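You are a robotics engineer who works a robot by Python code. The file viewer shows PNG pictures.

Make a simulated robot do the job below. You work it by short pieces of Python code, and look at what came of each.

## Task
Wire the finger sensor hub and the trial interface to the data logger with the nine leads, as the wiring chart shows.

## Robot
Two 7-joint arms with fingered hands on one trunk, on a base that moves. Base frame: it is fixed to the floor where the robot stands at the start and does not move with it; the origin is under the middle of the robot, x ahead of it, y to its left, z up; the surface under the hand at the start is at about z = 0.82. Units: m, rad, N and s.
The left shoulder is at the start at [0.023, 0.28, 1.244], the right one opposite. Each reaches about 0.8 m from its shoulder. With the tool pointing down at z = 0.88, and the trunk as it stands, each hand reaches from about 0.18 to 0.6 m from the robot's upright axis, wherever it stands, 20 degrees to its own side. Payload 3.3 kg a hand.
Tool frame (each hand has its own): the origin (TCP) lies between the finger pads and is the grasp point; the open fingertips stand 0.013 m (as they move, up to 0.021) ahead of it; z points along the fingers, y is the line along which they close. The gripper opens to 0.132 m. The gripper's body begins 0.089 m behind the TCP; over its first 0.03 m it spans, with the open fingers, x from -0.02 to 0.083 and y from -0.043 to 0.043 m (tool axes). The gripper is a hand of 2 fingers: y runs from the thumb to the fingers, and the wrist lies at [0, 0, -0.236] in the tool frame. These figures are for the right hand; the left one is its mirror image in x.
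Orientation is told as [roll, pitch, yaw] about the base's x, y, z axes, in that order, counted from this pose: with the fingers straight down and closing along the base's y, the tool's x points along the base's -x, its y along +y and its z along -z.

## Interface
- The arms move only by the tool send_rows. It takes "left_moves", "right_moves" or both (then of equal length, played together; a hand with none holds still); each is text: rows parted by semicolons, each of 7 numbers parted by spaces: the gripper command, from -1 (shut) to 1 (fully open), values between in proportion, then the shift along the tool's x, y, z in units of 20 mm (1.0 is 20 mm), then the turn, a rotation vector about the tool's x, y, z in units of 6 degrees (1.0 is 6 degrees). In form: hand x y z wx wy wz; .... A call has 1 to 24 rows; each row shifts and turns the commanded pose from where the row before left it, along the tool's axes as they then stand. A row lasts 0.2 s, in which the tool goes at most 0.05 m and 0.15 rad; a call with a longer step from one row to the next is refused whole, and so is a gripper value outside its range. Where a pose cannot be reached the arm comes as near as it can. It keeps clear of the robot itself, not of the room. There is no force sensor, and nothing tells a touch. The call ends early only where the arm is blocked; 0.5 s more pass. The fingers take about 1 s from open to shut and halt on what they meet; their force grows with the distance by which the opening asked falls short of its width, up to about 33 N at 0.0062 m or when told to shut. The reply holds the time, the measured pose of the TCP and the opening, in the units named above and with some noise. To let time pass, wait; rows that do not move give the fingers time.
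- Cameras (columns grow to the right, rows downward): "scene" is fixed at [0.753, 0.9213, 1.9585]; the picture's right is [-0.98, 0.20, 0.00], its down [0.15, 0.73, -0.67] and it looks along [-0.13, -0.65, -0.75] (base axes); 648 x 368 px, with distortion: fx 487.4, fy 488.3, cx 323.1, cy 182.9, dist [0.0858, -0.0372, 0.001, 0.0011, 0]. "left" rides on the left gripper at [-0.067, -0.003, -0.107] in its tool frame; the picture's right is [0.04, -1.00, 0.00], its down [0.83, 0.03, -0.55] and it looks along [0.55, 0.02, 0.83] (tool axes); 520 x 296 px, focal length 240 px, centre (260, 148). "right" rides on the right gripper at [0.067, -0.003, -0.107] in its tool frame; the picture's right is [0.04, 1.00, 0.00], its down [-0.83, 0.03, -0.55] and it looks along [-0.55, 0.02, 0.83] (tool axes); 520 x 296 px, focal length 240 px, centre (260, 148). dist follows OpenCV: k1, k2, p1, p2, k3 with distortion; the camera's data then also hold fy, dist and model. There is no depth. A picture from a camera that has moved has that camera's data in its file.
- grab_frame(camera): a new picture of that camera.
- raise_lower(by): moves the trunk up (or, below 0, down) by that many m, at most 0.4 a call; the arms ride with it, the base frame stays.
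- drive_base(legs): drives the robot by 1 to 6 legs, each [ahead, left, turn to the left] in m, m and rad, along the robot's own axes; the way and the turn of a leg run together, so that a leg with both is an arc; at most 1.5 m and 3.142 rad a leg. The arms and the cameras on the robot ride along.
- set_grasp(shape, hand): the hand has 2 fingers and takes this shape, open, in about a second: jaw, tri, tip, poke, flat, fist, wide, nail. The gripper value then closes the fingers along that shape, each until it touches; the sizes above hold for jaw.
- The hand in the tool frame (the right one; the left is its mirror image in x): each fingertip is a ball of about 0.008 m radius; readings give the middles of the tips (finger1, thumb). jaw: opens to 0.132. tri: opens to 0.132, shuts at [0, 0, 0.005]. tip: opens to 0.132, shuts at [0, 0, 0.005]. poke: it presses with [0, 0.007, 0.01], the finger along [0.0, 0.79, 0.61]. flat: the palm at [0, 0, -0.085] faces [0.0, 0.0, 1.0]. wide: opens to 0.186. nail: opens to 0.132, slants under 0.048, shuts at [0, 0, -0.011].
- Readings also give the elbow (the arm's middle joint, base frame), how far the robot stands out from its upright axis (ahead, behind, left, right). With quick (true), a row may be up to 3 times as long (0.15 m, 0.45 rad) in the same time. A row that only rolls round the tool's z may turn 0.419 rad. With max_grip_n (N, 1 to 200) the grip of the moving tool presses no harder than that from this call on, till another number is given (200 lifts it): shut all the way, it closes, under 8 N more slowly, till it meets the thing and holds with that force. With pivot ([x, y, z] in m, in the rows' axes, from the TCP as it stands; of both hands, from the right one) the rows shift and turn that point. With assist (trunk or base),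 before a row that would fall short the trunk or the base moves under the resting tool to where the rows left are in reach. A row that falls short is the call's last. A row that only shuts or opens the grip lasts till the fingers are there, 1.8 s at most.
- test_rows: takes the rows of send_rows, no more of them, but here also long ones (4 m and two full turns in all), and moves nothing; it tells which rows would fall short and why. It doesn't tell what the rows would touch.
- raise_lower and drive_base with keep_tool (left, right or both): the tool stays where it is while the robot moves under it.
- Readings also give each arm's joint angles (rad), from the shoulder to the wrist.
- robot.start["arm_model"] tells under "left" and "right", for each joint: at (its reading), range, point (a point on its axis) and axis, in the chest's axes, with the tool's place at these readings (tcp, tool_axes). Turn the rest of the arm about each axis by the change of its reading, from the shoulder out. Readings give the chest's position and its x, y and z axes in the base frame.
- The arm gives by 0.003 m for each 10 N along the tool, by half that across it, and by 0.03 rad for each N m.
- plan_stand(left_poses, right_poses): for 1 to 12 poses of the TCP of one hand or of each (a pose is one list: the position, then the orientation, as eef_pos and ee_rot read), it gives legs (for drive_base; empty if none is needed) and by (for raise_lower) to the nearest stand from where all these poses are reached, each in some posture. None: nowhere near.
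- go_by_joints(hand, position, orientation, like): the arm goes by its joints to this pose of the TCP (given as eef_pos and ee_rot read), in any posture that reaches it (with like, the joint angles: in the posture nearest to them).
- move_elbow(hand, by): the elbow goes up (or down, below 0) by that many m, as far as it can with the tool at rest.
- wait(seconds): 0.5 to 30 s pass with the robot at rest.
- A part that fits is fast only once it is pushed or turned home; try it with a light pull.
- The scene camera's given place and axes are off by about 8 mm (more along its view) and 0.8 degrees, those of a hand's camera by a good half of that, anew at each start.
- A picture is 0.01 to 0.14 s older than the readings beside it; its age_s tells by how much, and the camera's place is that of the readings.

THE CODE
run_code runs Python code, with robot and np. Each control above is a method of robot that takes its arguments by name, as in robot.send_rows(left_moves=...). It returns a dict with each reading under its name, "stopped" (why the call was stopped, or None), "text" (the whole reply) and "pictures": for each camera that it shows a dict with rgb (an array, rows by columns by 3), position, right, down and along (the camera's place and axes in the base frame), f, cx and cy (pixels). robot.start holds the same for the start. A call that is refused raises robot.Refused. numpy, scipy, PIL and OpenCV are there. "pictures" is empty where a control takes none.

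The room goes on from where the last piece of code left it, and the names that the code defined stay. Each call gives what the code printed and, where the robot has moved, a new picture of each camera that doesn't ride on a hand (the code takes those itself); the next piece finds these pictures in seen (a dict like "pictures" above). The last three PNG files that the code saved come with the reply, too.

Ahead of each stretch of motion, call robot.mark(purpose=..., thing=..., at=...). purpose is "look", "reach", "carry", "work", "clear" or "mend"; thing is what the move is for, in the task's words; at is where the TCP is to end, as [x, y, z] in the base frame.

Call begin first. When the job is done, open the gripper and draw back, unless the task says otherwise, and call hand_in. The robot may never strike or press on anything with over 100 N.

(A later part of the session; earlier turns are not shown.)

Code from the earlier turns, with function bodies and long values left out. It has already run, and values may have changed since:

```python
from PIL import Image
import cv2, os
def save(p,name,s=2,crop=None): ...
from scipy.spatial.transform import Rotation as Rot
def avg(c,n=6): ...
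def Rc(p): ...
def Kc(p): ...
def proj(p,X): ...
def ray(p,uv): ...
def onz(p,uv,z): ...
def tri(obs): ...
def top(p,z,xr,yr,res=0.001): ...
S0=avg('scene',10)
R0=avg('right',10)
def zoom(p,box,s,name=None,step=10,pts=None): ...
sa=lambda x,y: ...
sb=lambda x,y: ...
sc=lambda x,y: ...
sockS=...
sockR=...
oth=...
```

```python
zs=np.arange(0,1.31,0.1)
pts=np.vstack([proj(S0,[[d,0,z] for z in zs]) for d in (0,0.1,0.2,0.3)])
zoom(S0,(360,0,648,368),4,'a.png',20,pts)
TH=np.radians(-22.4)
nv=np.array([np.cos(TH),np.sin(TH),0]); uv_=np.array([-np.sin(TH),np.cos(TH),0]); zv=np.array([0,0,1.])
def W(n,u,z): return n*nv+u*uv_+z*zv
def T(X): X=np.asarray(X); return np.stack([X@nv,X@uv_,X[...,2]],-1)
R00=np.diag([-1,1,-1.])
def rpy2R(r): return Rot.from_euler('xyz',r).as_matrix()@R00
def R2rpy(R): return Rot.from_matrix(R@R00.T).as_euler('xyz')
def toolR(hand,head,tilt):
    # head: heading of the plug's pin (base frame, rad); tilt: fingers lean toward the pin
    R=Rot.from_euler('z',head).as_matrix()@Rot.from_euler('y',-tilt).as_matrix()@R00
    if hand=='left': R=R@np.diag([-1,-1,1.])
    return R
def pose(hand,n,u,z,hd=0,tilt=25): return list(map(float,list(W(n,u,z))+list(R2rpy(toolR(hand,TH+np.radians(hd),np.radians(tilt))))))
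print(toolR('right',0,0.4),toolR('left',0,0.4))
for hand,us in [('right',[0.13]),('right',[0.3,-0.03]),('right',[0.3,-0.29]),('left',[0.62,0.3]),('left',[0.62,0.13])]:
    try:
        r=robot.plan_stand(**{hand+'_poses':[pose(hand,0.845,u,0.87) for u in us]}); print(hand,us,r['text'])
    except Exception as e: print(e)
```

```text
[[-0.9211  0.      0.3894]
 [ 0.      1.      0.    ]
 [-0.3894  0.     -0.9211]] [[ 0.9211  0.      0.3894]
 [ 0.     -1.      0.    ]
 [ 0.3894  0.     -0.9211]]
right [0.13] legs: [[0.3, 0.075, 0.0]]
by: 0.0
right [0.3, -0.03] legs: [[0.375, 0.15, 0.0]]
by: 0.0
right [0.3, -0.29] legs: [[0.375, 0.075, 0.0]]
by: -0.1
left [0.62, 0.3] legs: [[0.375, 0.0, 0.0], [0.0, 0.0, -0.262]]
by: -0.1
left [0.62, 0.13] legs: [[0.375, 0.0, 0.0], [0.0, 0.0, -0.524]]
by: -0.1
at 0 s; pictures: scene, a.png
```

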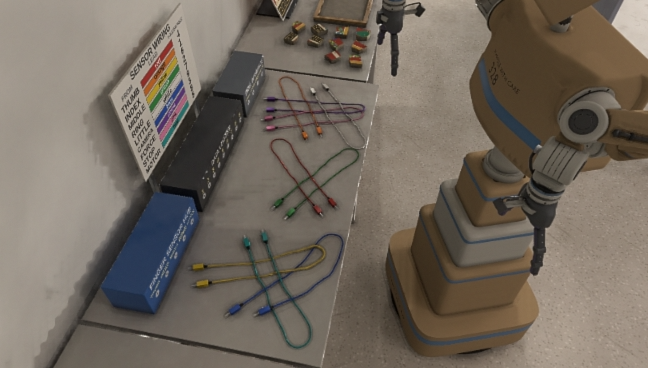

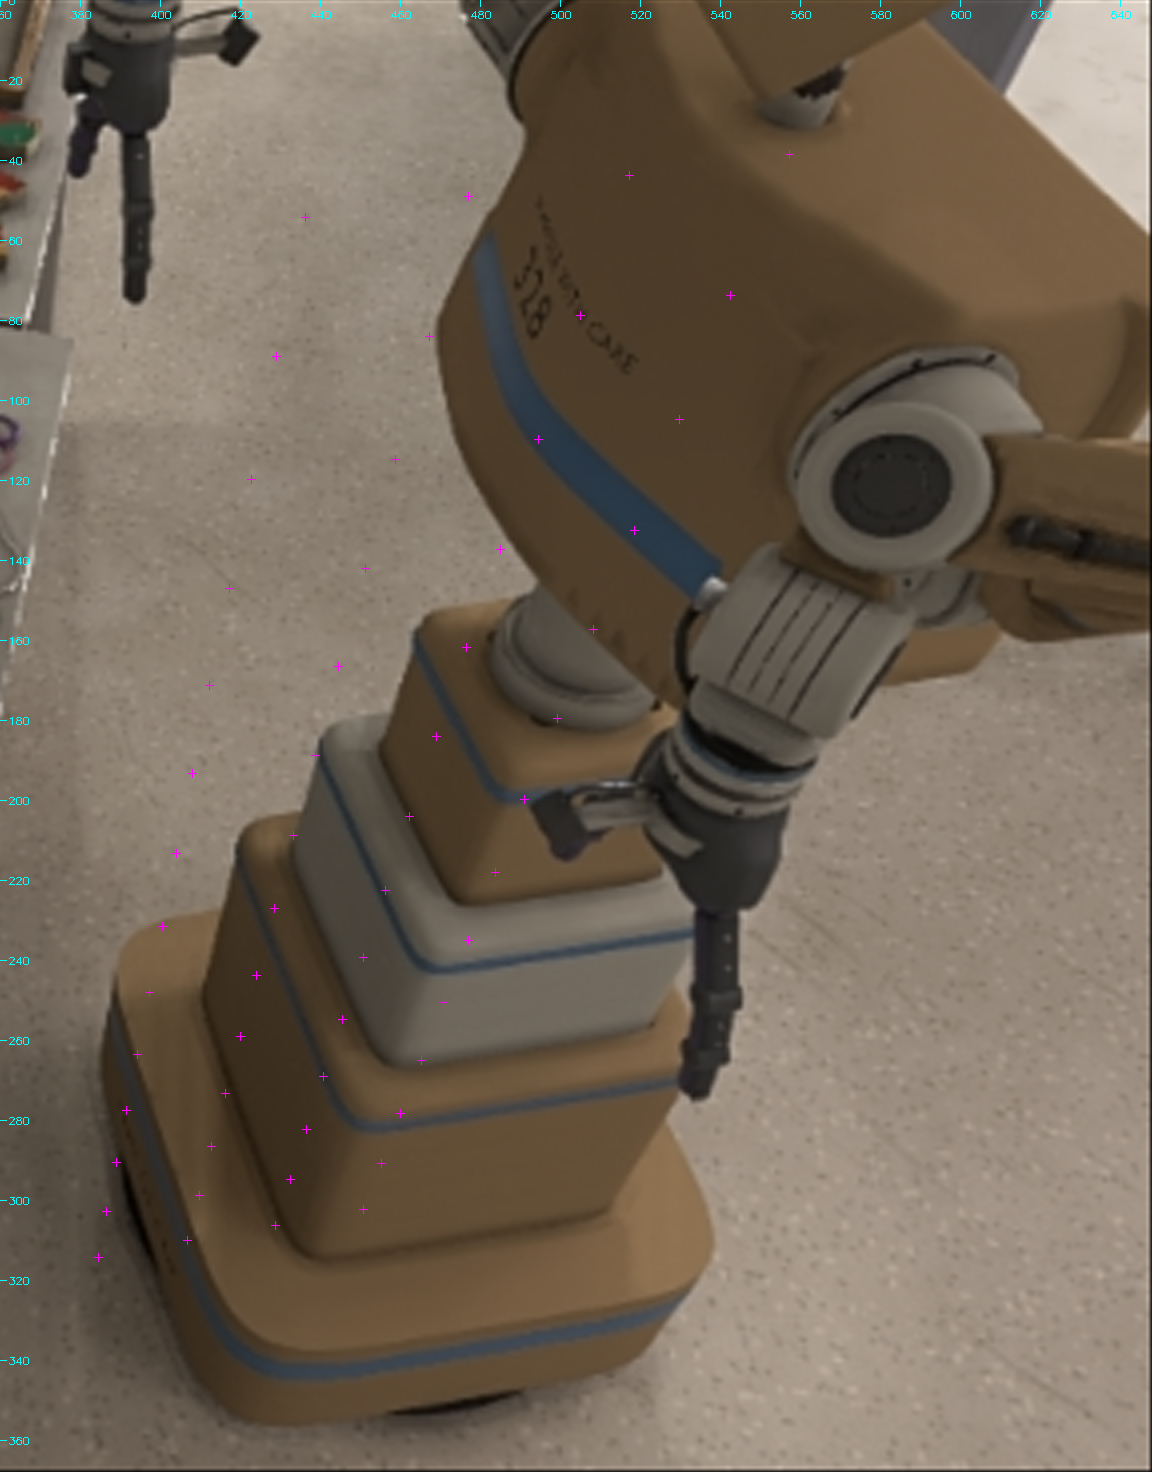

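```python
from scipy.optimize import least_squares
sd=lambda x,y:np.array((360+x/4,y/4))
for nm,a,b in [('s3',(415,645),(500,798)),('s2',(320,745),(420,968)),('s1',(238,850),(355,1124)),('base',(112,1000),(260,1365)),('chest stripe',(485,240),(560,470))]:
    f=lambda v:np.r_[proj(S0,[v[0],-v[1],v[2]])[0]-sd(*a),proj(S0,[v[0],v[1],v[2]])[0]-sd(*b)]
    s=least_squares(f,[.1,.1,.6]); print(nm,s.x,s.fun)
print('edge',T(onz(S0,[(1130/3,258/3),(965/3,1098/3)],0.825)))
AM=robot.start['arm_model']
def fk(hand,q,full=False):
    m=AM[hand]; R=np.eye(3); t=np.zeros(3); pts=[];axs=[]
    for i in range(7):
        a=np.array(m['axis'][i]); a/=np.linalg.norm(a); p=np.array(m['point'][i])
        pts.append(R@p+t); axs.append(R@a)
        Ri=Rot.from_rotvec(a*(q[i]-m['at'][i])).as_matrix()
        t=R@(p-Ri@p)+t; R=R@Ri
    X=R@np.array(m['tcp'])+t; Rt=R@np.array(m['tool_axes']).T
    return (X,Rt,np.array(pts),np.array(axs)) if full else (X,Rt)
for h in AM:
    p=np.array(AM[h]['point']); print(h,np.linalg.norm(p[3]-p[1]),np.linalg.norm(p[5]-p[3]),np.linalg.norm(p[5]-np.array(AM[h]['tcp'])))
    print(fk(h,np.zeros(7),True))
```

```text
s3 [0.0882 0.0822 0.8177] [ 0.0507 -0.0279 -0.0471  0.0261]
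s2 [0.1285 0.1192 0.6608] [-0.8039  0.3857  0.7276 -0.3526]
s1 [0.1625 0.1511 0.4829] [ 0.0225 -0.0095 -0.02    0.0086]
base [0.2265 0.2126 0.1636] [ 2.3486 -0.8224 -2.0252  0.7147]
chest stripe [0.1358 0.1007 1.1782] [-7.4635  5.1055  6.689  -4.6418]
edge [[ 0.4375 -0.3746  0.825 ]
 [ 0.4347  0.7022  0.825 ]]
left 0.29253112654895375 0.23186636237281166 0.2363411517277514
(array([ 0.0188,  0.2797, -0.795 ]), array([[ 0.    ,  1.    ,  0.0026],
       [ 1.    , -0.    ,  0.001 ],
       [ 0.001 ,  0.0026, -1.    ]]), array([[ 0.0167,  0.2128,  0.0011],
       [ 0.0167,  0.2789,  0.0012],
       [ 0.0169,  0.279 , -0.0861],
       [ 0.0458,  0.2792, -0.2899],
       [ 0.018 ,  0.2794, -0.4879],
       [ 0.0182,  0.2795, -0.5587],
       [ 0.0183,  0.2795, -0.6137]]), array([[ 0.    , -1.    , -0.0011],
       [ 1.    , -0.    ,  0.0026],
       [-0.0026, -0.001 ,  1.    ],
       [-0.    , -1.    , -0.001 ],
       [ 1.    , -0.    ,  0.0027],
       [ 0.    , -1.    , -0.0011],
       [-0.0026, -0.001 ,  1.    ]]))
right 0.29258691016516786 0.21994149222009018 0.23634495975163083
(array([ 0.0188, -0.2808, -0.7956]), array([[-0.0002,  1.    ,  0.0026],
       [ 1.    ,  0.0001,  0.001 ],
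       [ 0.001 ,  0.0026, -1.    ]]), array([[ 0.0167, -0.2155,  0.0007],
       [ 0.0167, -0.2815,  0.0006],
       [ 0.0169, -0.2814, -0.0867],
       [ 0.0458, -0.2812, -0.2905],
       [ 0.018 , -0.281 , -0.4885],
       [ 0.0181, -0.281 , -0.5593],
       [ 0.0183, -0.2809, -0.6143]]), array([[ 0.    , -1.    , -0.0011],
       [-1.    , -0.    , -0.0027],
       [ 0.0026,  0.0011, -1.    ],
       [ 0.0001, -1.    , -0.0011],
       [-1.    , -0.0001, -0.0026],
       [ 0.0001, -1.    , -0.001 ],
       [ 0.0026,  0.001 , -1.    ]]))
at 0 s; pictures: none, as the robot has not moved
```

```python
R0=avg('right',16); S0=avg('scene',16)
zoom(R0,(70,20,240,195),8,'a.png')
zoom(R0,(270,120,390,205),10,'b.png')
zoom(S0,(250,65,380,225),9,'c.png')
```

```text
at 0 s; pictures: a.png, b.png, c.png
```

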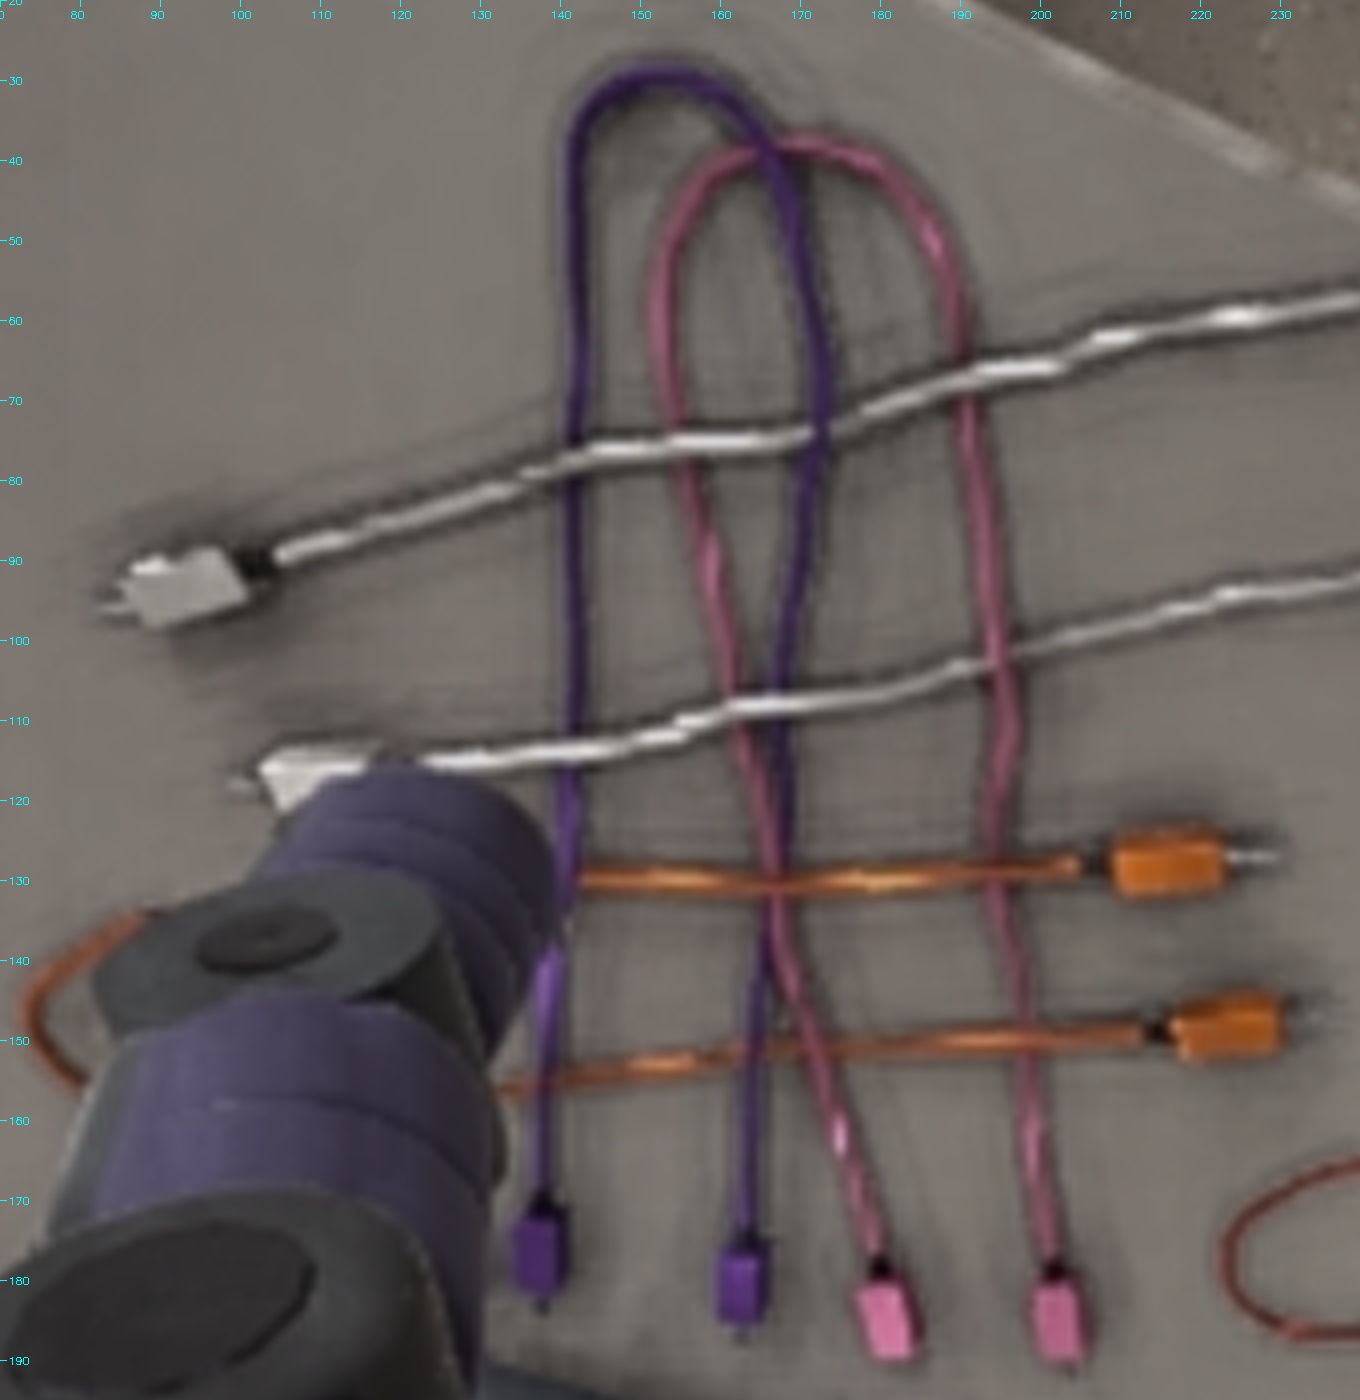

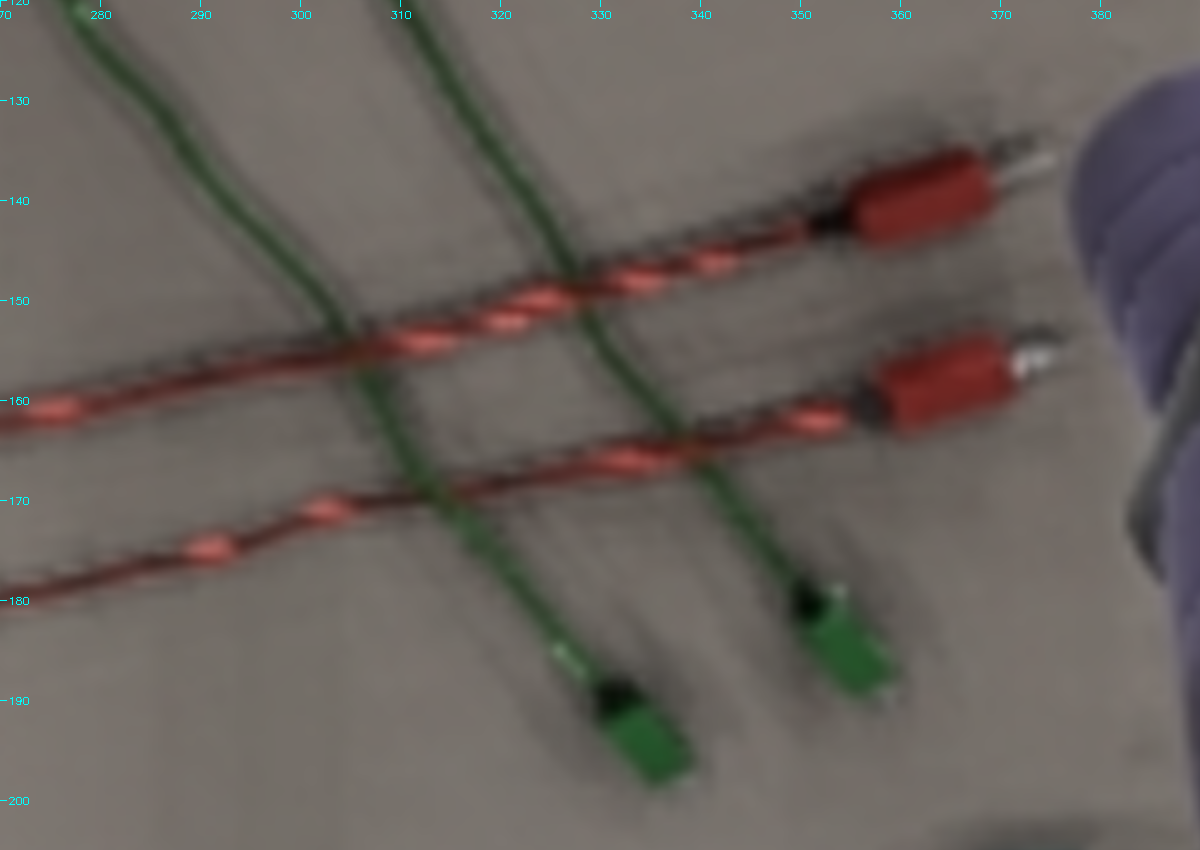

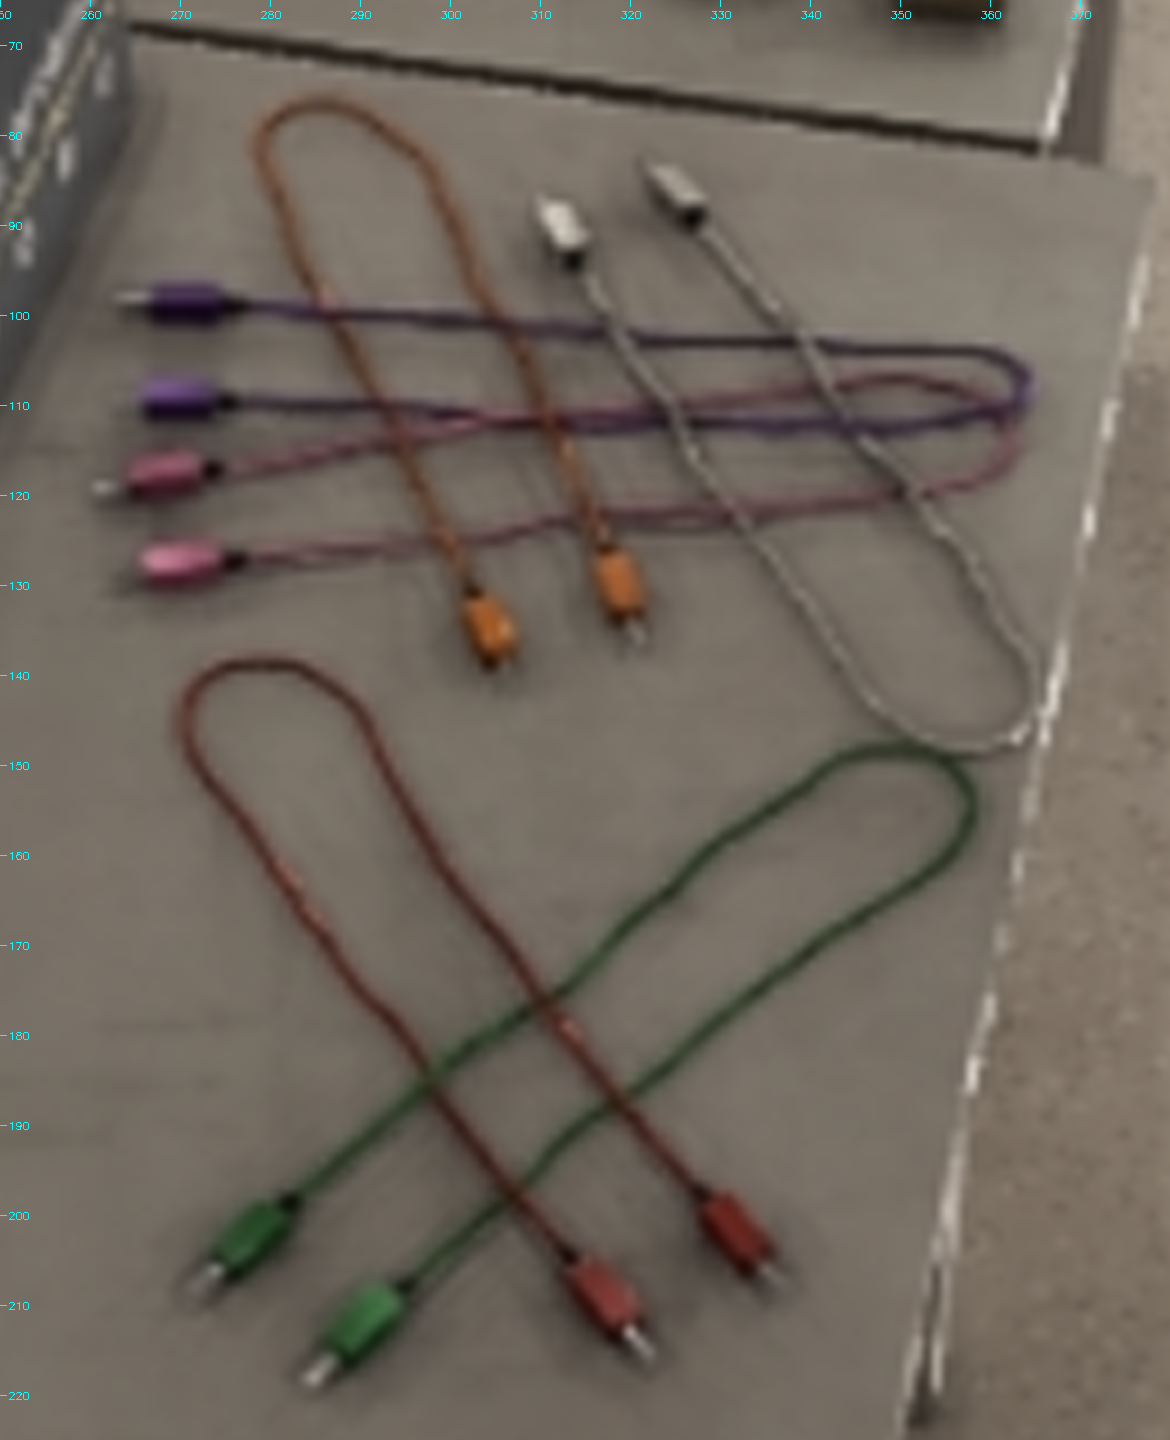

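```python
import time
def rodr(a,t):
    K=np.array([[0,-a[2],a[1]],[a[2],0,-a[0]],[-a[1],a[0],0]]); return np.eye(3)+np.sin(t)*K+(1-np.cos(t))*K@K
AMn={h:dict(ax=[np.array(a)/np.linalg.norm(a) for a in AM[h]['axis']],pt=np.array(AM[h]['point']),at=np.array(AM[h]['at']),rg=np.array(AM[h]['range']),tcp=np.array(AM[h]['tcp']),Rt=Rot.from_matrix(np.array(AM[h]['tool_axes']).T).as_matrix()) for h in AM}
def fk(hand,q):
    m=AMn[hand]; R=np.eye(3); t=np.zeros(3); pts=[];axs=[]
    for i in range(7):
        a=m['ax'][i]; p=m['pt'][i]; pts.append(R@p+t); axs.append(R@a)
        Ri=rodr(a,q[i]-m['at'][i]); t=R@(p-Ri@p)+t; R=R@Ri
    return R@m['tcp']+t,R@m['Rt'],np.array(pts),np.array(axs)
def ik(hand,X,R,q0,it=60):
    m=AMn[hand]; lo,hi=m['rg'].T; q=np.array(q0,float)
    for k in range(it):
        x,r,p,a=fk(hand,q); e=np.r_[X-x,0.25*cv2.Rodrigues(R@r.T)[0].ravel()]
        J=np.vstack([np.cross(a,x-p).T,0.25*a.T])
        Ji=J.T@np.linalg.inv(J@J.T+1e-4*np.eye(6))
        g=np.exp(-(q-lo)/0.25)-np.exp(-(hi-q)/0.25)
        dq=Ji@e+(np.eye(7)-Ji@J)@(g*(0.3 if k<it-8 else 0))
        dq*=min(1,0.3/max(np.abs(dq).max(),1e-9)); q=np.clip(q+dq,lo,hi)
    x,r,p,a=fk(hand,q); err=np.linalg.norm(np.r_[X-x,0.25*cv2.Rodrigues(R@r.T)[0].ravel()])
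    return q,err,np.min(np.r_[q-lo,hi-q])
SU={'THUMB':.62,'INDEX':.565,'MIDDLE':.51,'RING':.45,'LITTLE':.395,**{str(i+1):.301-.042*i for i in range(9)},'CAMERA':-.125,'FORCE':-.18,'STOP':-.235,'MOTOR':-.29}
qseed={'right':[[2.426,0.349,-1.911,1.719,-1.45,0.766,1.278],[1.2,0.8,-1.0,1.2,-0.5,0.3,1.0]],'left':[[2.426,0.349,-1.911,1.719,-1.45,0.766,-1.278],[0.065,2.25,0.239,2.297,-1.253,0.672,0.9]]}
def feas(hand,st,n,u,z,hd,tilt):
    bn,bu,ph,dz=st; Rb=Rot.from_euler('z',TH+np.radians(ph)).as_matrix(); c=W(bn,bu,1.2434+dz)+Rb@[0.007,0,0]
    X=Rb.T@(W(n,u,z)-c); R=Rb.T@toolR(hand,TH+np.radians(hd),np.radians(tilt))
    best=None
    for s in qseed[hand]:
        q,e,m=ik(hand,X,R,s,40); sc_=m if e<1e-3 else -e
        if best is None or sc_>best[0]: best=(sc_,q)
    return best
t=time.time()
us=np.arange(-0.7,0.71,0.1)
print(us)
for st in [(0.28,0,0,0),(0.28,0,0,-0.1),(0.27,0,20,0),(0.26,0,35,0),(0.26,0,50,0),(0.26,0,35,-.07)]:
    print(st,np.round([feas('right',st,0.845,u,0.865,0,20)[0] for u in us],2))
print(time.time()-t)
```

```text
[-0.7 -0.6 -0.5 -0.4 -0.3 -0.2 -0.1 -0.   0.1  0.2  0.3  0.4  0.5  0.6  0.7]
(0.28, 0, 0, 0) [-0.09 -0.06  0.54  0.57  0.53  0.48  0.28 -0.17 -0.16 -0.28 -0.39 -0.48 -0.57 -0.66 -0.76]
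(0.28, 0, 0, -0.1) [-0.12 -0.09  0.43  0.42  0.42  0.41  0.31 -0.06 -0.2  -0.26 -0.36 -0.46 -0.55 -0.65 -0.74]
(0.27, 0, 20, 0) [-0.06  0.61  0.63  0.57  0.49  0.44  0.41  0.38  0.22 -0.08 -0.21 -0.31 -0.39 -0.46 -0.54]
(0.26, 0, 35, 0) [-0.25  0.77  0.74  0.79  0.54  0.39  0.35  0.35  0.34  0.28 -0.06 -0.15 -0.22 -0.38 -0.44]
(0.26, 0, 50, 0) [-0.17  0.2   0.36  0.49  0.5   0.39  0.27  0.27  0.3   0.3   0.33 -0.07 -0.14 -0.39 -0.43]
(0.26, 0, 35, -0.07) [-0.1   0.7   0.61  0.6   0.26  0.18  0.26  0.3   0.3  -0.06 -0.05 -0.13 -0.32 -0.37 -0.42]
4.324907302856445
at 0 s; pictures: none, as the robot has not moved
```

```python
PL0={'yel1':(.786,.55,22),'yel2':(.813,.504,22),'blu1':(.678,.605,47),'blu2':(.603,.593,37),'tea1':(.711,.404,-60),'tea2':(.665,.376,-62),'grn1':(.66,.248,60),'grn2':(.613,.277,60),'red1':(.538,.248,132),'red2':(.501,.212,130),
'pnk1':(.76,-.05,22),'pnk2':(.78,-.1,25),'pur1':(.785,-.14,12),'pur2':(.8,-.2,8),'org1':(.64,-.045,114),'org2':(.6,-.075,112),'wht1':(.66,-.27,-65),'wht2':(.62,-.305,-52)}
qseed['right']=[[2.426,0.349,-1.911,1.719,-1.45,0.766,1.278],[1.2,0.8,-1.0,1.2,-0.5,0.3,1.0],[0.3,1.9,0,1.5,-1.2,0.3,1.0],[0.1,2.2,0.2,2.2,-1.2,0.6,-1]]
sts=[(0.27,0.36,45,0),(0.27,0.40,35,0),(0.27,0.36,45,0.04),(0.27,0.36,45,-0.04),(0.28,0.42,25,0),(0.28,0.25,25,0)]
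for k in ['THUMB','INDEX','MIDDLE','1','5','9','FORCE','STOP','MOTOR']:
    print(k.ljust(7),np.round([feas('right',st,0.845,SU[k],0.865,0,20)[0] for st in sts],2),feas('right',sts[0],0.845,SU[k],0.865,0,20)[1].round(2))
for k,(n,u,hd) in PL0.items():
    print(k.ljust(7),np.round([feas('right',st,n,u,0.84,hd,20)[0] for st in sts],2),np.round([feas('right',st,n,u,0.92,hd,20)[0] for st in sts],2),feas('right',sts[0],n,u,0.84,hd,20)[1].round(2))
```

```text
THUMB   [ 0.37  0.17  0.31  0.38 -0.03 -0.22] [ 1.07 -0.03 -0.49  0.55 -0.55 -1.38  0.07]
INDEX   [ 0.3   0.28  0.34  0.27  0.21 -0.17] [ 1.53  0.09 -2.08  0.81 -1.17 -0.03  1.58]
MIDDLE  [ 0.31  0.33  0.35  0.29  0.33 -0.09] [ 1.61  0.32 -2.1   1.24 -1.15 -0.15  1.74]
1       [0.28 0.34 0.37 0.21 0.39 0.35] [ 1.64  1.06 -2.08  1.97 -1.18 -0.49  1.67]
5       [0.42 0.47 0.51 0.34 0.47 0.39] [ 1.35  1.72 -1.81  2.09 -0.98 -0.51  1.05]
9       [0.55 0.73 0.68 0.43 0.66 0.47] [ 0.67  2.02 -1.72  1.84 -0.26 -0.1   0.64]
FORCE   [0.45 0.78 0.4  0.46 0.7  0.61] [ 1.25  2.08 -2.12  1.28 -0.43  0.31  0.21]
STOP    [0.43 0.2  0.11 0.5  0.33 0.71] [ 1.75  2.04 -2.14  0.72 -0.9   0.38 -0.36]
MOTOR   [-0.15 -0.24 -0.23 -0.04 -0.05  0.75] [ 1.8   1.9  -2.57  0.38 -0.21  0.95  0.21]
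yel1    [ 0.39  0.4   0.43  0.36  0.38 -0.12] [ 0.35  0.37  0.36  0.34  0.37 -0.22] [ 1.53  0.29 -2.02  1.36 -1.08 -0.29  1.49]
yel2    [ 0.41  0.43  0.46  0.37  0.44 -0.06] [ 0.35  0.38  0.37  0.33  0.4  -0.22] [ 1.53  0.47 -2.01  1.49 -1.06 -0.35  1.42]
blu1    [ 0.42  0.43  0.45  0.4   0.31 -0.21] [ 0.4   0.42  0.4   0.4   0.29 -0.21] [ 1.51  0.13 -1.99  1.47 -1.05 -0.35  1.29]
blu2    [ 0.3   0.25  0.3   0.3   0.15 -0.28] [ 0.29  0.23  0.3   0.3   0.13 -0.22] [ 1.56 -0.09 -2.07  1.58 -1.16 -0.35  1.83]
tea1    [-0.04 -0.01 -0.02 -0.06  0.09 -0.06] [-0.06 -0.03 -0.06 -0.07  0.01 -0.14] [ 1.49  0.32 -1.98  1.62 -1.47 -0.09  3.  ]
tea2    [-0.11 -0.07 -0.09 -0.12 -0.03 -0.13] [-0.1  -0.1  -0.12 -0.07 -0.06 -0.09] [ 1.47  0.33 -1.96  1.87 -1.47 -0.12  3.  ]
grn1    [-0.01  0.08  0.12 -0.08  0.17  0.41] [-0.14 -0.07 -0.08 -0.17 -0.01  0.23] [ 0.13  1.58 -1.08  2.51 -0.41 -0.81  0.09]
grn2    [-0.05 -0.02  0.05 -0.14  0.04  0.37] [-0.22 -0.16 -0.14 -0.25 -0.1   0.19] [ 0.89  1.32 -1.84  2.51 -0.65 -1.09  0.44]
red1    [-0.04  0.    0.07 -0.12  0.09  0.36] [-0.18 -0.11 -0.12 -0.2  -0.06  0.18] [ 0.94  1.44 -1.87  2.51 -0.69 -0.58 -0.81]
red2    [-0.07 -0.04  0.02 -0.17 -0.01  0.17] [-0.25 -0.17 -0.17 -0.27 -0.12 -0.02] [ 0.32  1.57 -1.64  2.51 -0.28 -0.71 -1.21]
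pnk1    [0.46 0.62 0.53 0.37 0.77 0.45] [0.23 0.38 0.37 0.08 0.61 0.3 ] [ 0.55  2.02 -2.11  1.89  0.29 -0.01  0.18]
pnk2    [0.35 0.67 0.44 0.39 0.83 0.61] [0.27 0.45 0.39 0.15 0.68 0.48] [ 1.17  2.19 -2.22  1.64 -0.23  0.22 -0.12]
pur1    [0.33 0.64 0.26 0.39 0.84 0.66] [0.28 0.46 0.39 0.17 0.68 0.52] [ 1.27  2.22 -2.23  1.54 -0.32  0.21  0.  ]
pur2    [0.34 0.42 0.32 0.37 0.9  0.84] [0.33 0.57 0.37 0.25 0.79 0.7 ] [ 1.52  2.21 -2.23  1.18 -0.57  0.35 -0.18]
org1    [0.43 0.63 0.5  0.4  0.77 0.48] [0.26 0.41 0.4  0.14 0.57 0.31] [ 0.46  1.99 -2.13  1.79  0.12  0.5  -1.39]
org2    [0.26 0.56 0.5  0.31 0.7  0.39] [0.26 0.34 0.31 0.15 0.52 0.22] [ 1.1   2.28 -2.31  1.73 -0.52  0.49 -1.77]
wht1    [0.2  0.4  0.16 0.24 0.73 0.5 ] [0.25 0.36 0.24 0.17 0.52 0.34] [ 1.27  2.37 -2.33  1.53 -0.45 -0.07  1.13]
wht2    [0.06 0.25 0.03 0.09 0.49 0.48] [0.1  0.28 0.09 0.09 0.44 0.33] [ 1.36  2.51 -2.4   1.39 -0.37  0.09  0.71]
at 0 s; pictures: none, as the robot has not moved
```

```python
qseed['right']=[[2.426,0.349,-1.911,1.719,-1.45,0.766,1.278],[0.8,1.9,-1.5,1.5,-0.5,0.3,0.]]
qseed['left']=[[2.426,0.349,1.911,1.719,1.45,0.766,1.278],[0.8,1.9,1.5,1.5,0.5,0.3,0.],[0.065,2.25,0.239,2.297,-1.253,0.672,0.9]]
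print(fk('left',np.zeros(7))[3].round(1)); print(fk('right',np.zeros(7))[3].round(1))
offs=np.arange(-0.35,0.66,0.1)
print('outward offset',offs)
t=time.time()
for hand in ['right','left']:
    sg=-1 if hand=='right' else 1
    for nm,n,hd in [('sock',.845,0),('yel',.79,22),('blu',.64,42),('tea',.69,-60),('grn',.64,60),('red',.52,130),('org',.62,113),('wht',.64,-60)]:
        print(hand,nm.ljust(5),np.round([feas(hand,(0.295,0,0,-0.02),n,sg*o,0.865,hd,20)[0] for o in offs[2:]],2))
print(time.time()-t)
```

```text
[[ 0. -1. -0.]
 [ 1. -0.  0.]
 [-0. -0.  1.]
 [-0. -1. -0.]
 [ 1. -0.  0.]
 [ 0. -1. -0.]
 [-0. -0.  1.]]
[[ 0. -1. -0.]
 [-1. -0. -0.]
 [ 0.  0. -1.]
 [ 0. -1. -0.]
 [-1. -0. -0.]
 [ 0. -1. -0.]
 [ 0.  0. -1.]]
outward offset [-0.35 -0.25 -0.15 -0.05  0.05  0.15  0.25  0.35  0.45  0.55  0.65]
right sock  [-0.22 -0.12  0.14  0.43  0.48  0.52  0.55  0.44 -0.07]
right yel   [-0.18  0.03  0.41  0.51  0.54  0.56  0.57  0.57 -0.05]
right blu   [-0.06  0.23  0.48  0.34  0.3   0.4   0.52  0.47  0.44]
right tea   [-0.27 -0.22 -0.02  0.2   0.24  0.23  0.23  0.28  0.38]
right grn   [-0.01  0.32  0.54  0.4   0.39  0.51  0.46  0.38  0.11]
right red   [-0.03  0.29  0.48  0.3   0.27  0.28  0.13  0.31 -0.01]
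right org   [-0.04  0.33  0.58  0.54  0.47  0.37  0.27  0.2  -0.12]
right wht   [-0.35 -0.18 -0.01  0.08  0.17  0.21  0.19  0.23  0.36]
left sock  [-0.56 -0.39 -0.26 -0.12 -0.02  0.16  0.44 -0.01 -0.22]
left yel   [-0.57 -0.46 -0.35 -0.24 -0.1   0.02  0.25  0.48  0.05]
left blu   [-0.5  -0.41 -0.33 -0.24 -0.13 -0.02  0.17  0.44  0.47]
left tea   [-0.43 -0.31 -0.2  -0.09  0.09  0.24  0.27  0.17 -0.14]
left grn   [-0.49 -0.39 -0.31 -0.23 -0.14 -0.04  0.11  0.38  0.46]
left red   [-0.48 -0.38 -0.29 -0.27 -0.23 -0.2  -0.09  0.06  0.27]
left org   [-0.47 -0.38 -0.3  -0.22 -0.15 -0.09 -0.01  0.05  0.01]
left wht   [-0.43 -0.31 -0.19 -0.07  0.09  0.23  0.32  0.25 -0.08]
8.479837894439697
at 0 s; pictures: none, as the robot has not moved
```

```python
L0=avg('left',6)
zoom(R0,(360,60,520,200),7,'a.png')
zoom(R0,(130,0,250,40),9,'b.png')
zoom(L0,(0,140,130,296),6,'c.png')
print('R legs',T(onz(R0,[(1310/3.5,305/3.5),(1390/3.5,290/3.5)],0)))
print('S leg',T(onz(S0,[(1062/3,665/3)],0)))
print('L legs',T(onz(L0,[(30,174),(47,256)],0)))
print('R leg r',T(onz(R0,[(700/3.5,12/3.5)],0)))
```

```text
R legs [[0.4912 0.6808 0.    ]
 [0.421  0.7766 0.    ]]
S leg [[ 0.4808 -0.3528  0.    ]]
L legs [[-1.3377  1.56    0.    ]
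 [-2.3123  1.5604  0.    ]]
R leg r [[ 0.5101 -0.2915  0.    ]]
at 0 s; pictures: a.png, b.png, c.png
```

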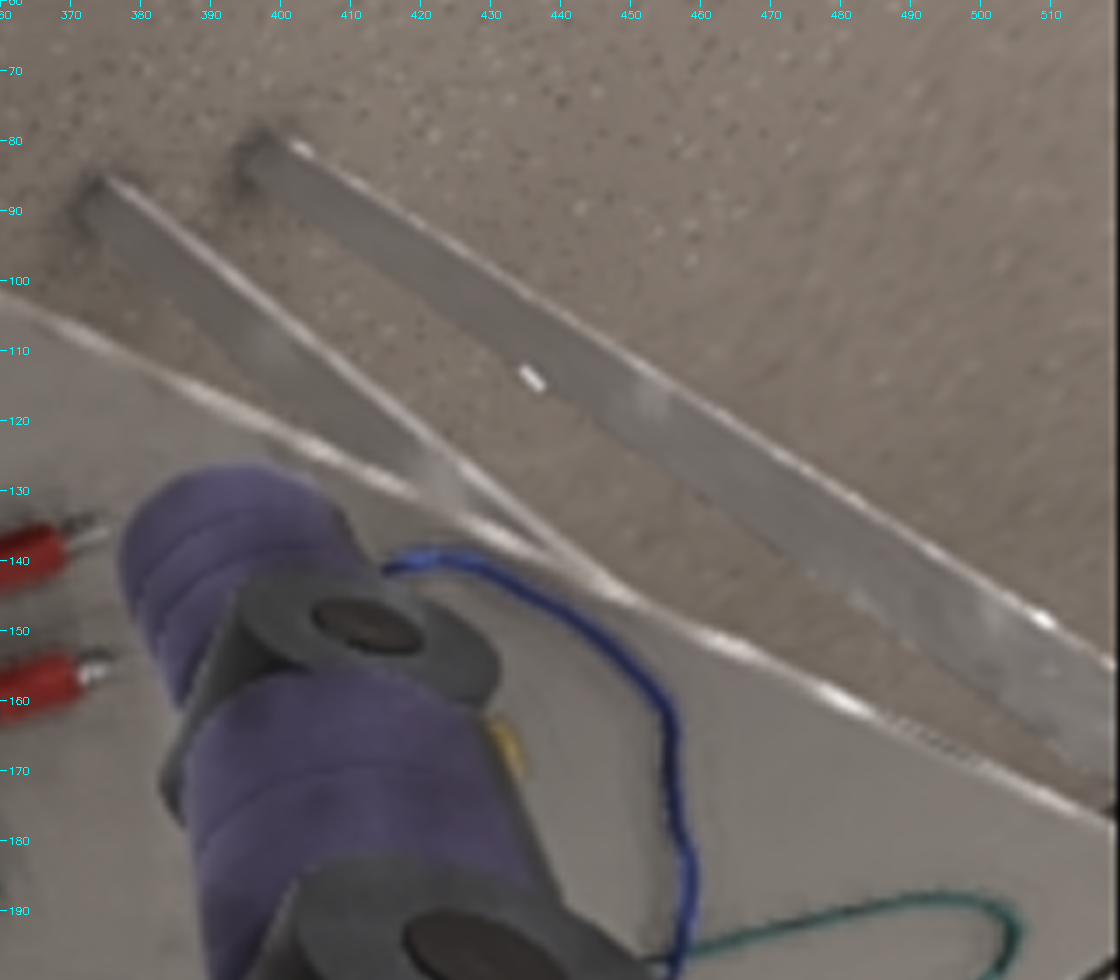

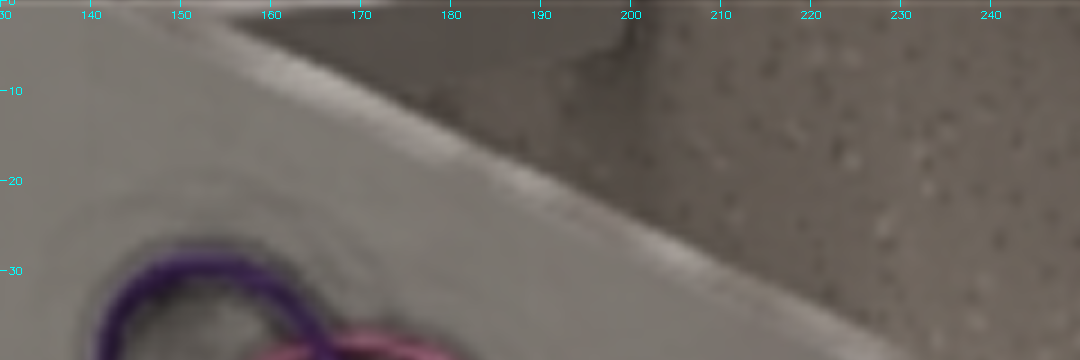

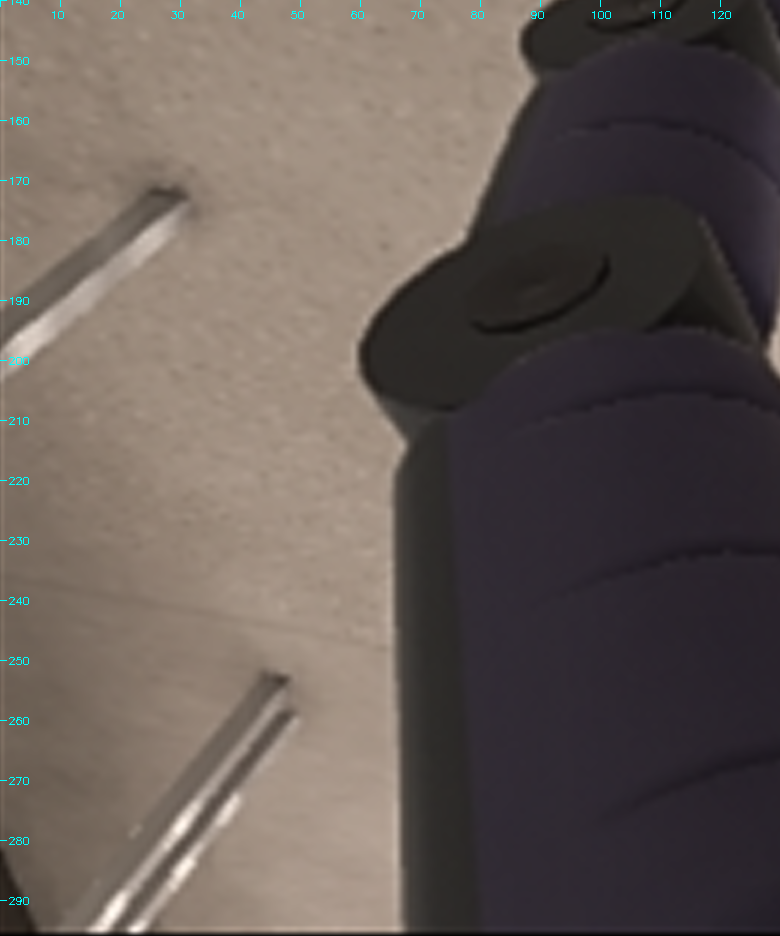

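```python
qseed['left']=qseed['right']
st=(0.27,0.2,22.4,0)
print([round(feas('right',st,0.845,SU[k],0.865,0,20)[0],2) for k in ['STOP','9','FORCE','3']],[round(feas('right',st,*PL0[k][:2],0.84,PL0[k][2],20)[0],2) for k in ['pnk1','pnk2','pur1','pur2']])
LOG=[]   # calibration shots
def snap(hand,n=4,tag=''):
    rs=[robot.grab_frame(camera=hand) for i in range(n)]
    ps=[r['pictures'][hand] for r in rs]
    p=dict(ps[-1]); p['rgb']=np.mean([q['rgb'].astype(float) for q in ps],0).round().astype(np.uint8)
    for k in ['position','right','down','along']: p[k]=np.mean([q[k] for q in ps],0)
    p['sd']=np.std([q['position'] for q in ps],0); p['hand']=hand; p['tag']=tag
    LOG.append(p); return p
R0=snap('right',10,'start'); print(R0['sd'])
print(robot.grab_frame(camera='right').keys())
tgt=W(0.27,0.2,0)
robot.mark(purpose='reach',thing='pink lead',at=[float(0.362+tgt[0]),float(-0.191+tgt[1]),1.16])
r=robot.drive_base(legs=[[float(tgt[0]),float(tgt[1]),0.0]])
print(r['text'])
R1=snap('right',8,'stand1'); save(R1,'a.png',3)
```

```text
[np.float64(0.6), np.float64(0.44), np.float64(0.56), np.float64(0.37)] [np.float64(0.5), np.float64(0.62), np.float64(0.65), np.float64(0.72)]
[0. 0. 0.]
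dict_keys(['stopped', 'text', 'taken', 'pictures'])
clock: 3.2
left_eef_pos: [0.5652, 0.5022, 1.1089]
left_ee_rot: [-0.002, 0.003, -0.004]
left_grip_width: 0.1321
left_shape: jaw
left_fingertips: [[0.0004, 0.0746, 0.005], [-0.0002, -0.0749, 0.005]]
left_joint angles: [0.061, 2.25, 0.239, 2.295, -1.253, 0.672, -2.236]
left_elbow: [0.3653, 0.5839, 1.4336]
right_eef_pos: [0.683, -0.1096, 1.1617]
right_ee_rot: [-0.003, 0.002, -0.002]
right_grip_width: 0.1319
right_shape: jaw
right_fingertips: [[-0.0005, 0.0735, 0.0055], [-0.0003, -0.0732, 0.0045]]
right_joint angles: [2.424, 0.347, -1.913, 1.716, -1.45, 0.766, 1.276]
right_elbow: [0.5387, -0.2727, 1.4487]
trunk travel left (down, up): [-0.525, 0.236]
robot x, y, heading: [0.3258, 0.0845, -0.001]
stands out: [0.409, 0.291, 0.581, 0.417]
chest position: [0.3284, 0.084, 1.2424]
chest axes: [[0.9998, -0.003, -0.0176], [0.003, 1.0, -0.0012], [0.0176, 0.0012, 0.9998]]
at 3 s; pictures: scene, a.png
```

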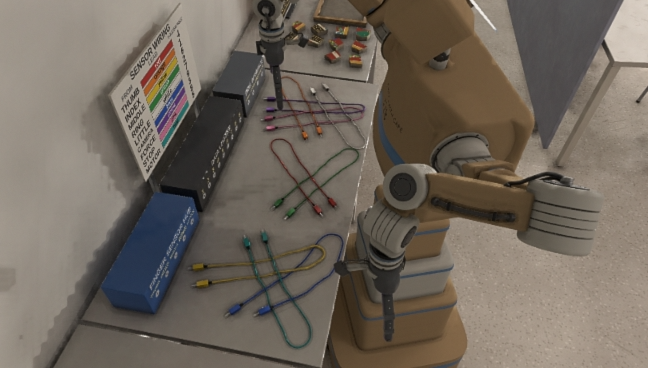

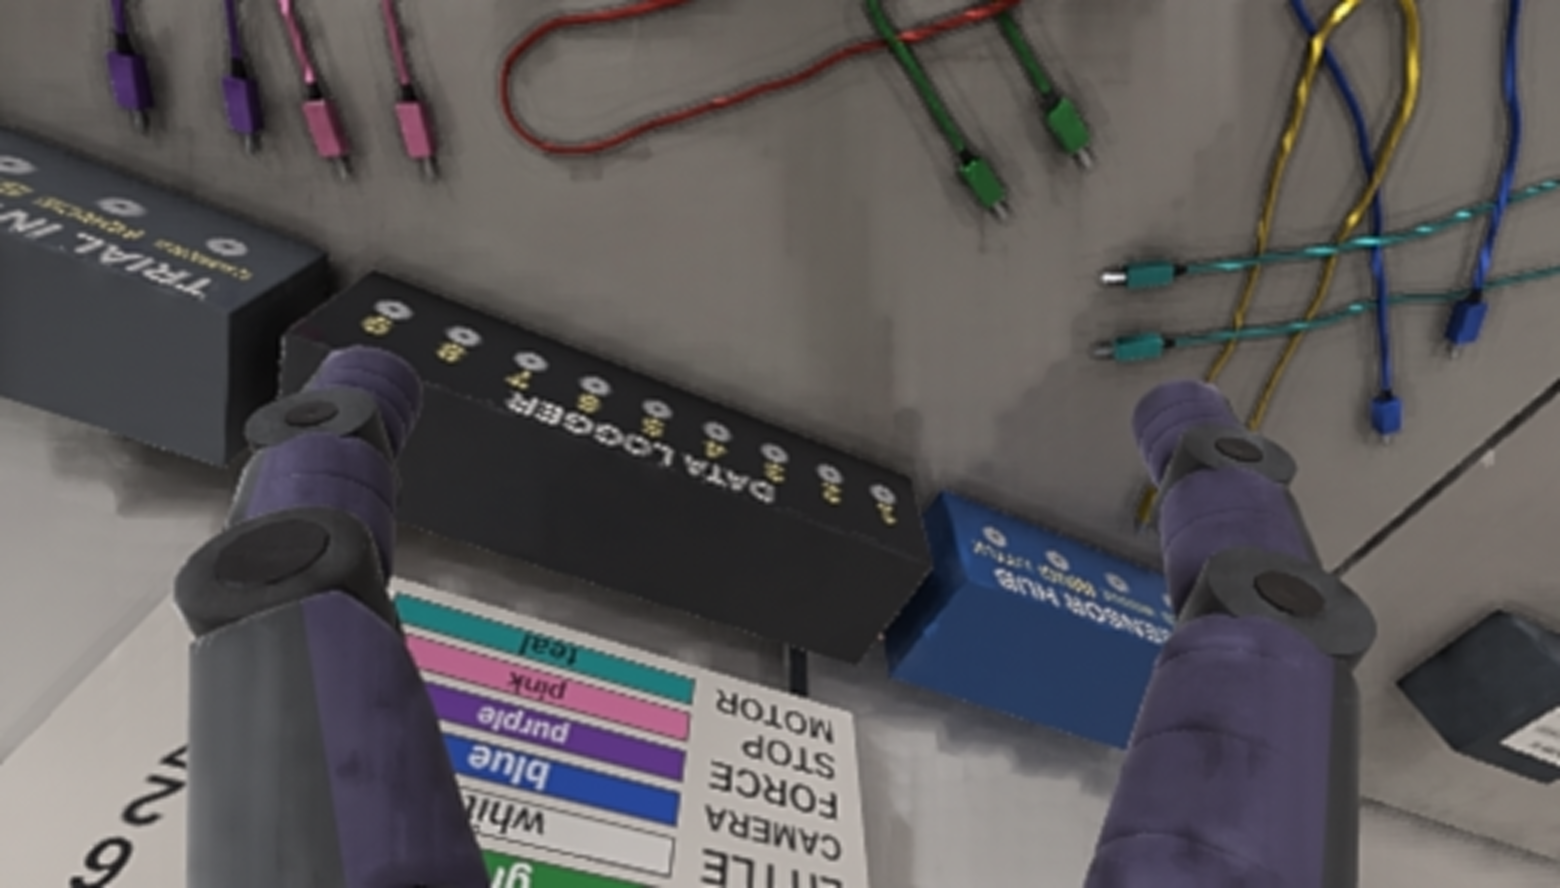

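```python
a7=lambda x,y:(100+x/7,y/7)
c1,e=tri([(S0,a7(322,1272)),(R1,(853/3,713/3))]); print('chart BL',T(c1),e)
def onplane(p,uv,P0,N):
    d=ray(p,uv); t=((P0-p['position'])@N)/(d@N); return p['position']+d*t[:,None]
cs=onplane(S0,[a7(322,1272),a7(708,625),a7(562,18),a7(62,668),a7(545,235),a7(650,670)],c1,nv); print(T(cs))
CAMN={'right':(np.array([0.067,-0.003,-0.107]),np.array([[0.04,1,0],[-.83,.03,-.55],[-.55,.02,.83]])),'left':(np.array([-0.067,-0.003,-0.107]),np.array([[0.04,-1,0],[.83,.03,-.55],[.55,.02,.83]]))}
def vcam(hand,X,R):
    o,A=CAMN[hand]; B=A@R.T
    return dict(position=X+R@o,right=B[0],down=B[1],along=B[2],f=240.5,cx=260,cy=148)
for wp in [(0.70,0.04,1.12,15,20),(0.70,0.04,1.10,10,20),(0.70,0.0,1.08,10,20),(0.68,0.02,1.12,10,20)]:
    c=vcam('right',W(*wp[:3]),toolR('right',TH+np.radians(wp[3]),np.radians(wp[4])))
    print(wp,proj(c,cs[4:]).round(),proj(c,[W(.86,SU[k],.865) for k in ['MOTOR','STOP','9','1']]).round().tolist(),feas('right',st,*wp)[0])
for nm,a,b in [('pnk1',sb(494,152),(415/3,130/3)),('pnk2',sb(365,149),(325/3,130/3)),('s9',sockR['9'],(393/3,311/3)),('s1',sockR['1'],(882/3,494/3))]:
    X,e=tri([(R0,a),(R1,b)]); print(nm,T(X),e)
```

```text
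chart BL [0.9876 0.355  0.9584] [np.float64(2.0469948340105972), np.float64(2.6740922858827347)]
[[ 0.9876  0.3582  0.9677]
 [ 0.9876 -0.0575  0.9652]
 [ 0.9876 -0.0561  1.2629]
 [ 0.9876  0.363   1.2619]
 [ 0.9876 -0.0005  1.2004]
 [ 0.9876  0.0045  0.9866]]
(0.7, 0.04, 1.12, 15, 20) [[158. 327.]
 [193. 174.]] [[-5.0, 16.0], [42.0, 28.0], [188.0, 66.0], [368.0, 112.0]] 0.09985892332640489
(0.7, 0.04, 1.1, 10, 20) [[176. 348.]
 [206. 187.]] [[10.0, 46.0], [53.0, 54.0], [195.0, 79.0], [385.0, 112.0]] 0.0705920666683606
(0.7, 0.0, 1.08, 10, 20) [[207. 370.]
 [228. 200.]] [[34.0, 60.0], [77.0, 67.0], [219.0, 91.0], [408.0, 124.0]] 0.002127711532809773
(0.68, 0.02, 1.12, 10, 20) [[196. 327.]
 [218. 183.]] [[41.0, 53.0], [80.0, 60.0], [209.0, 83.0], [385.0, 114.0]] 0.0
pnk1 [ 0.7698 -0.0269  0.828 ] [np.float64(0.21096758779190872), np.float64(0.3067558035086762)]
pnk2 [ 0.7924 -0.0751  0.8255] [np.float64(0.3736889426728399), np.float64(0.5480791546608856)]
s9 [ 0.8704 -0.0118  0.8572] [np.float64(0.10858449898494242), np.float64(0.15408802261915655)]
s1 [0.8661 0.3265 0.8614] [np.float64(0.05464599088396735), np.float64(0.07371648365793243)]
at 3 s; pictures: none, as the robot has not moved
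```

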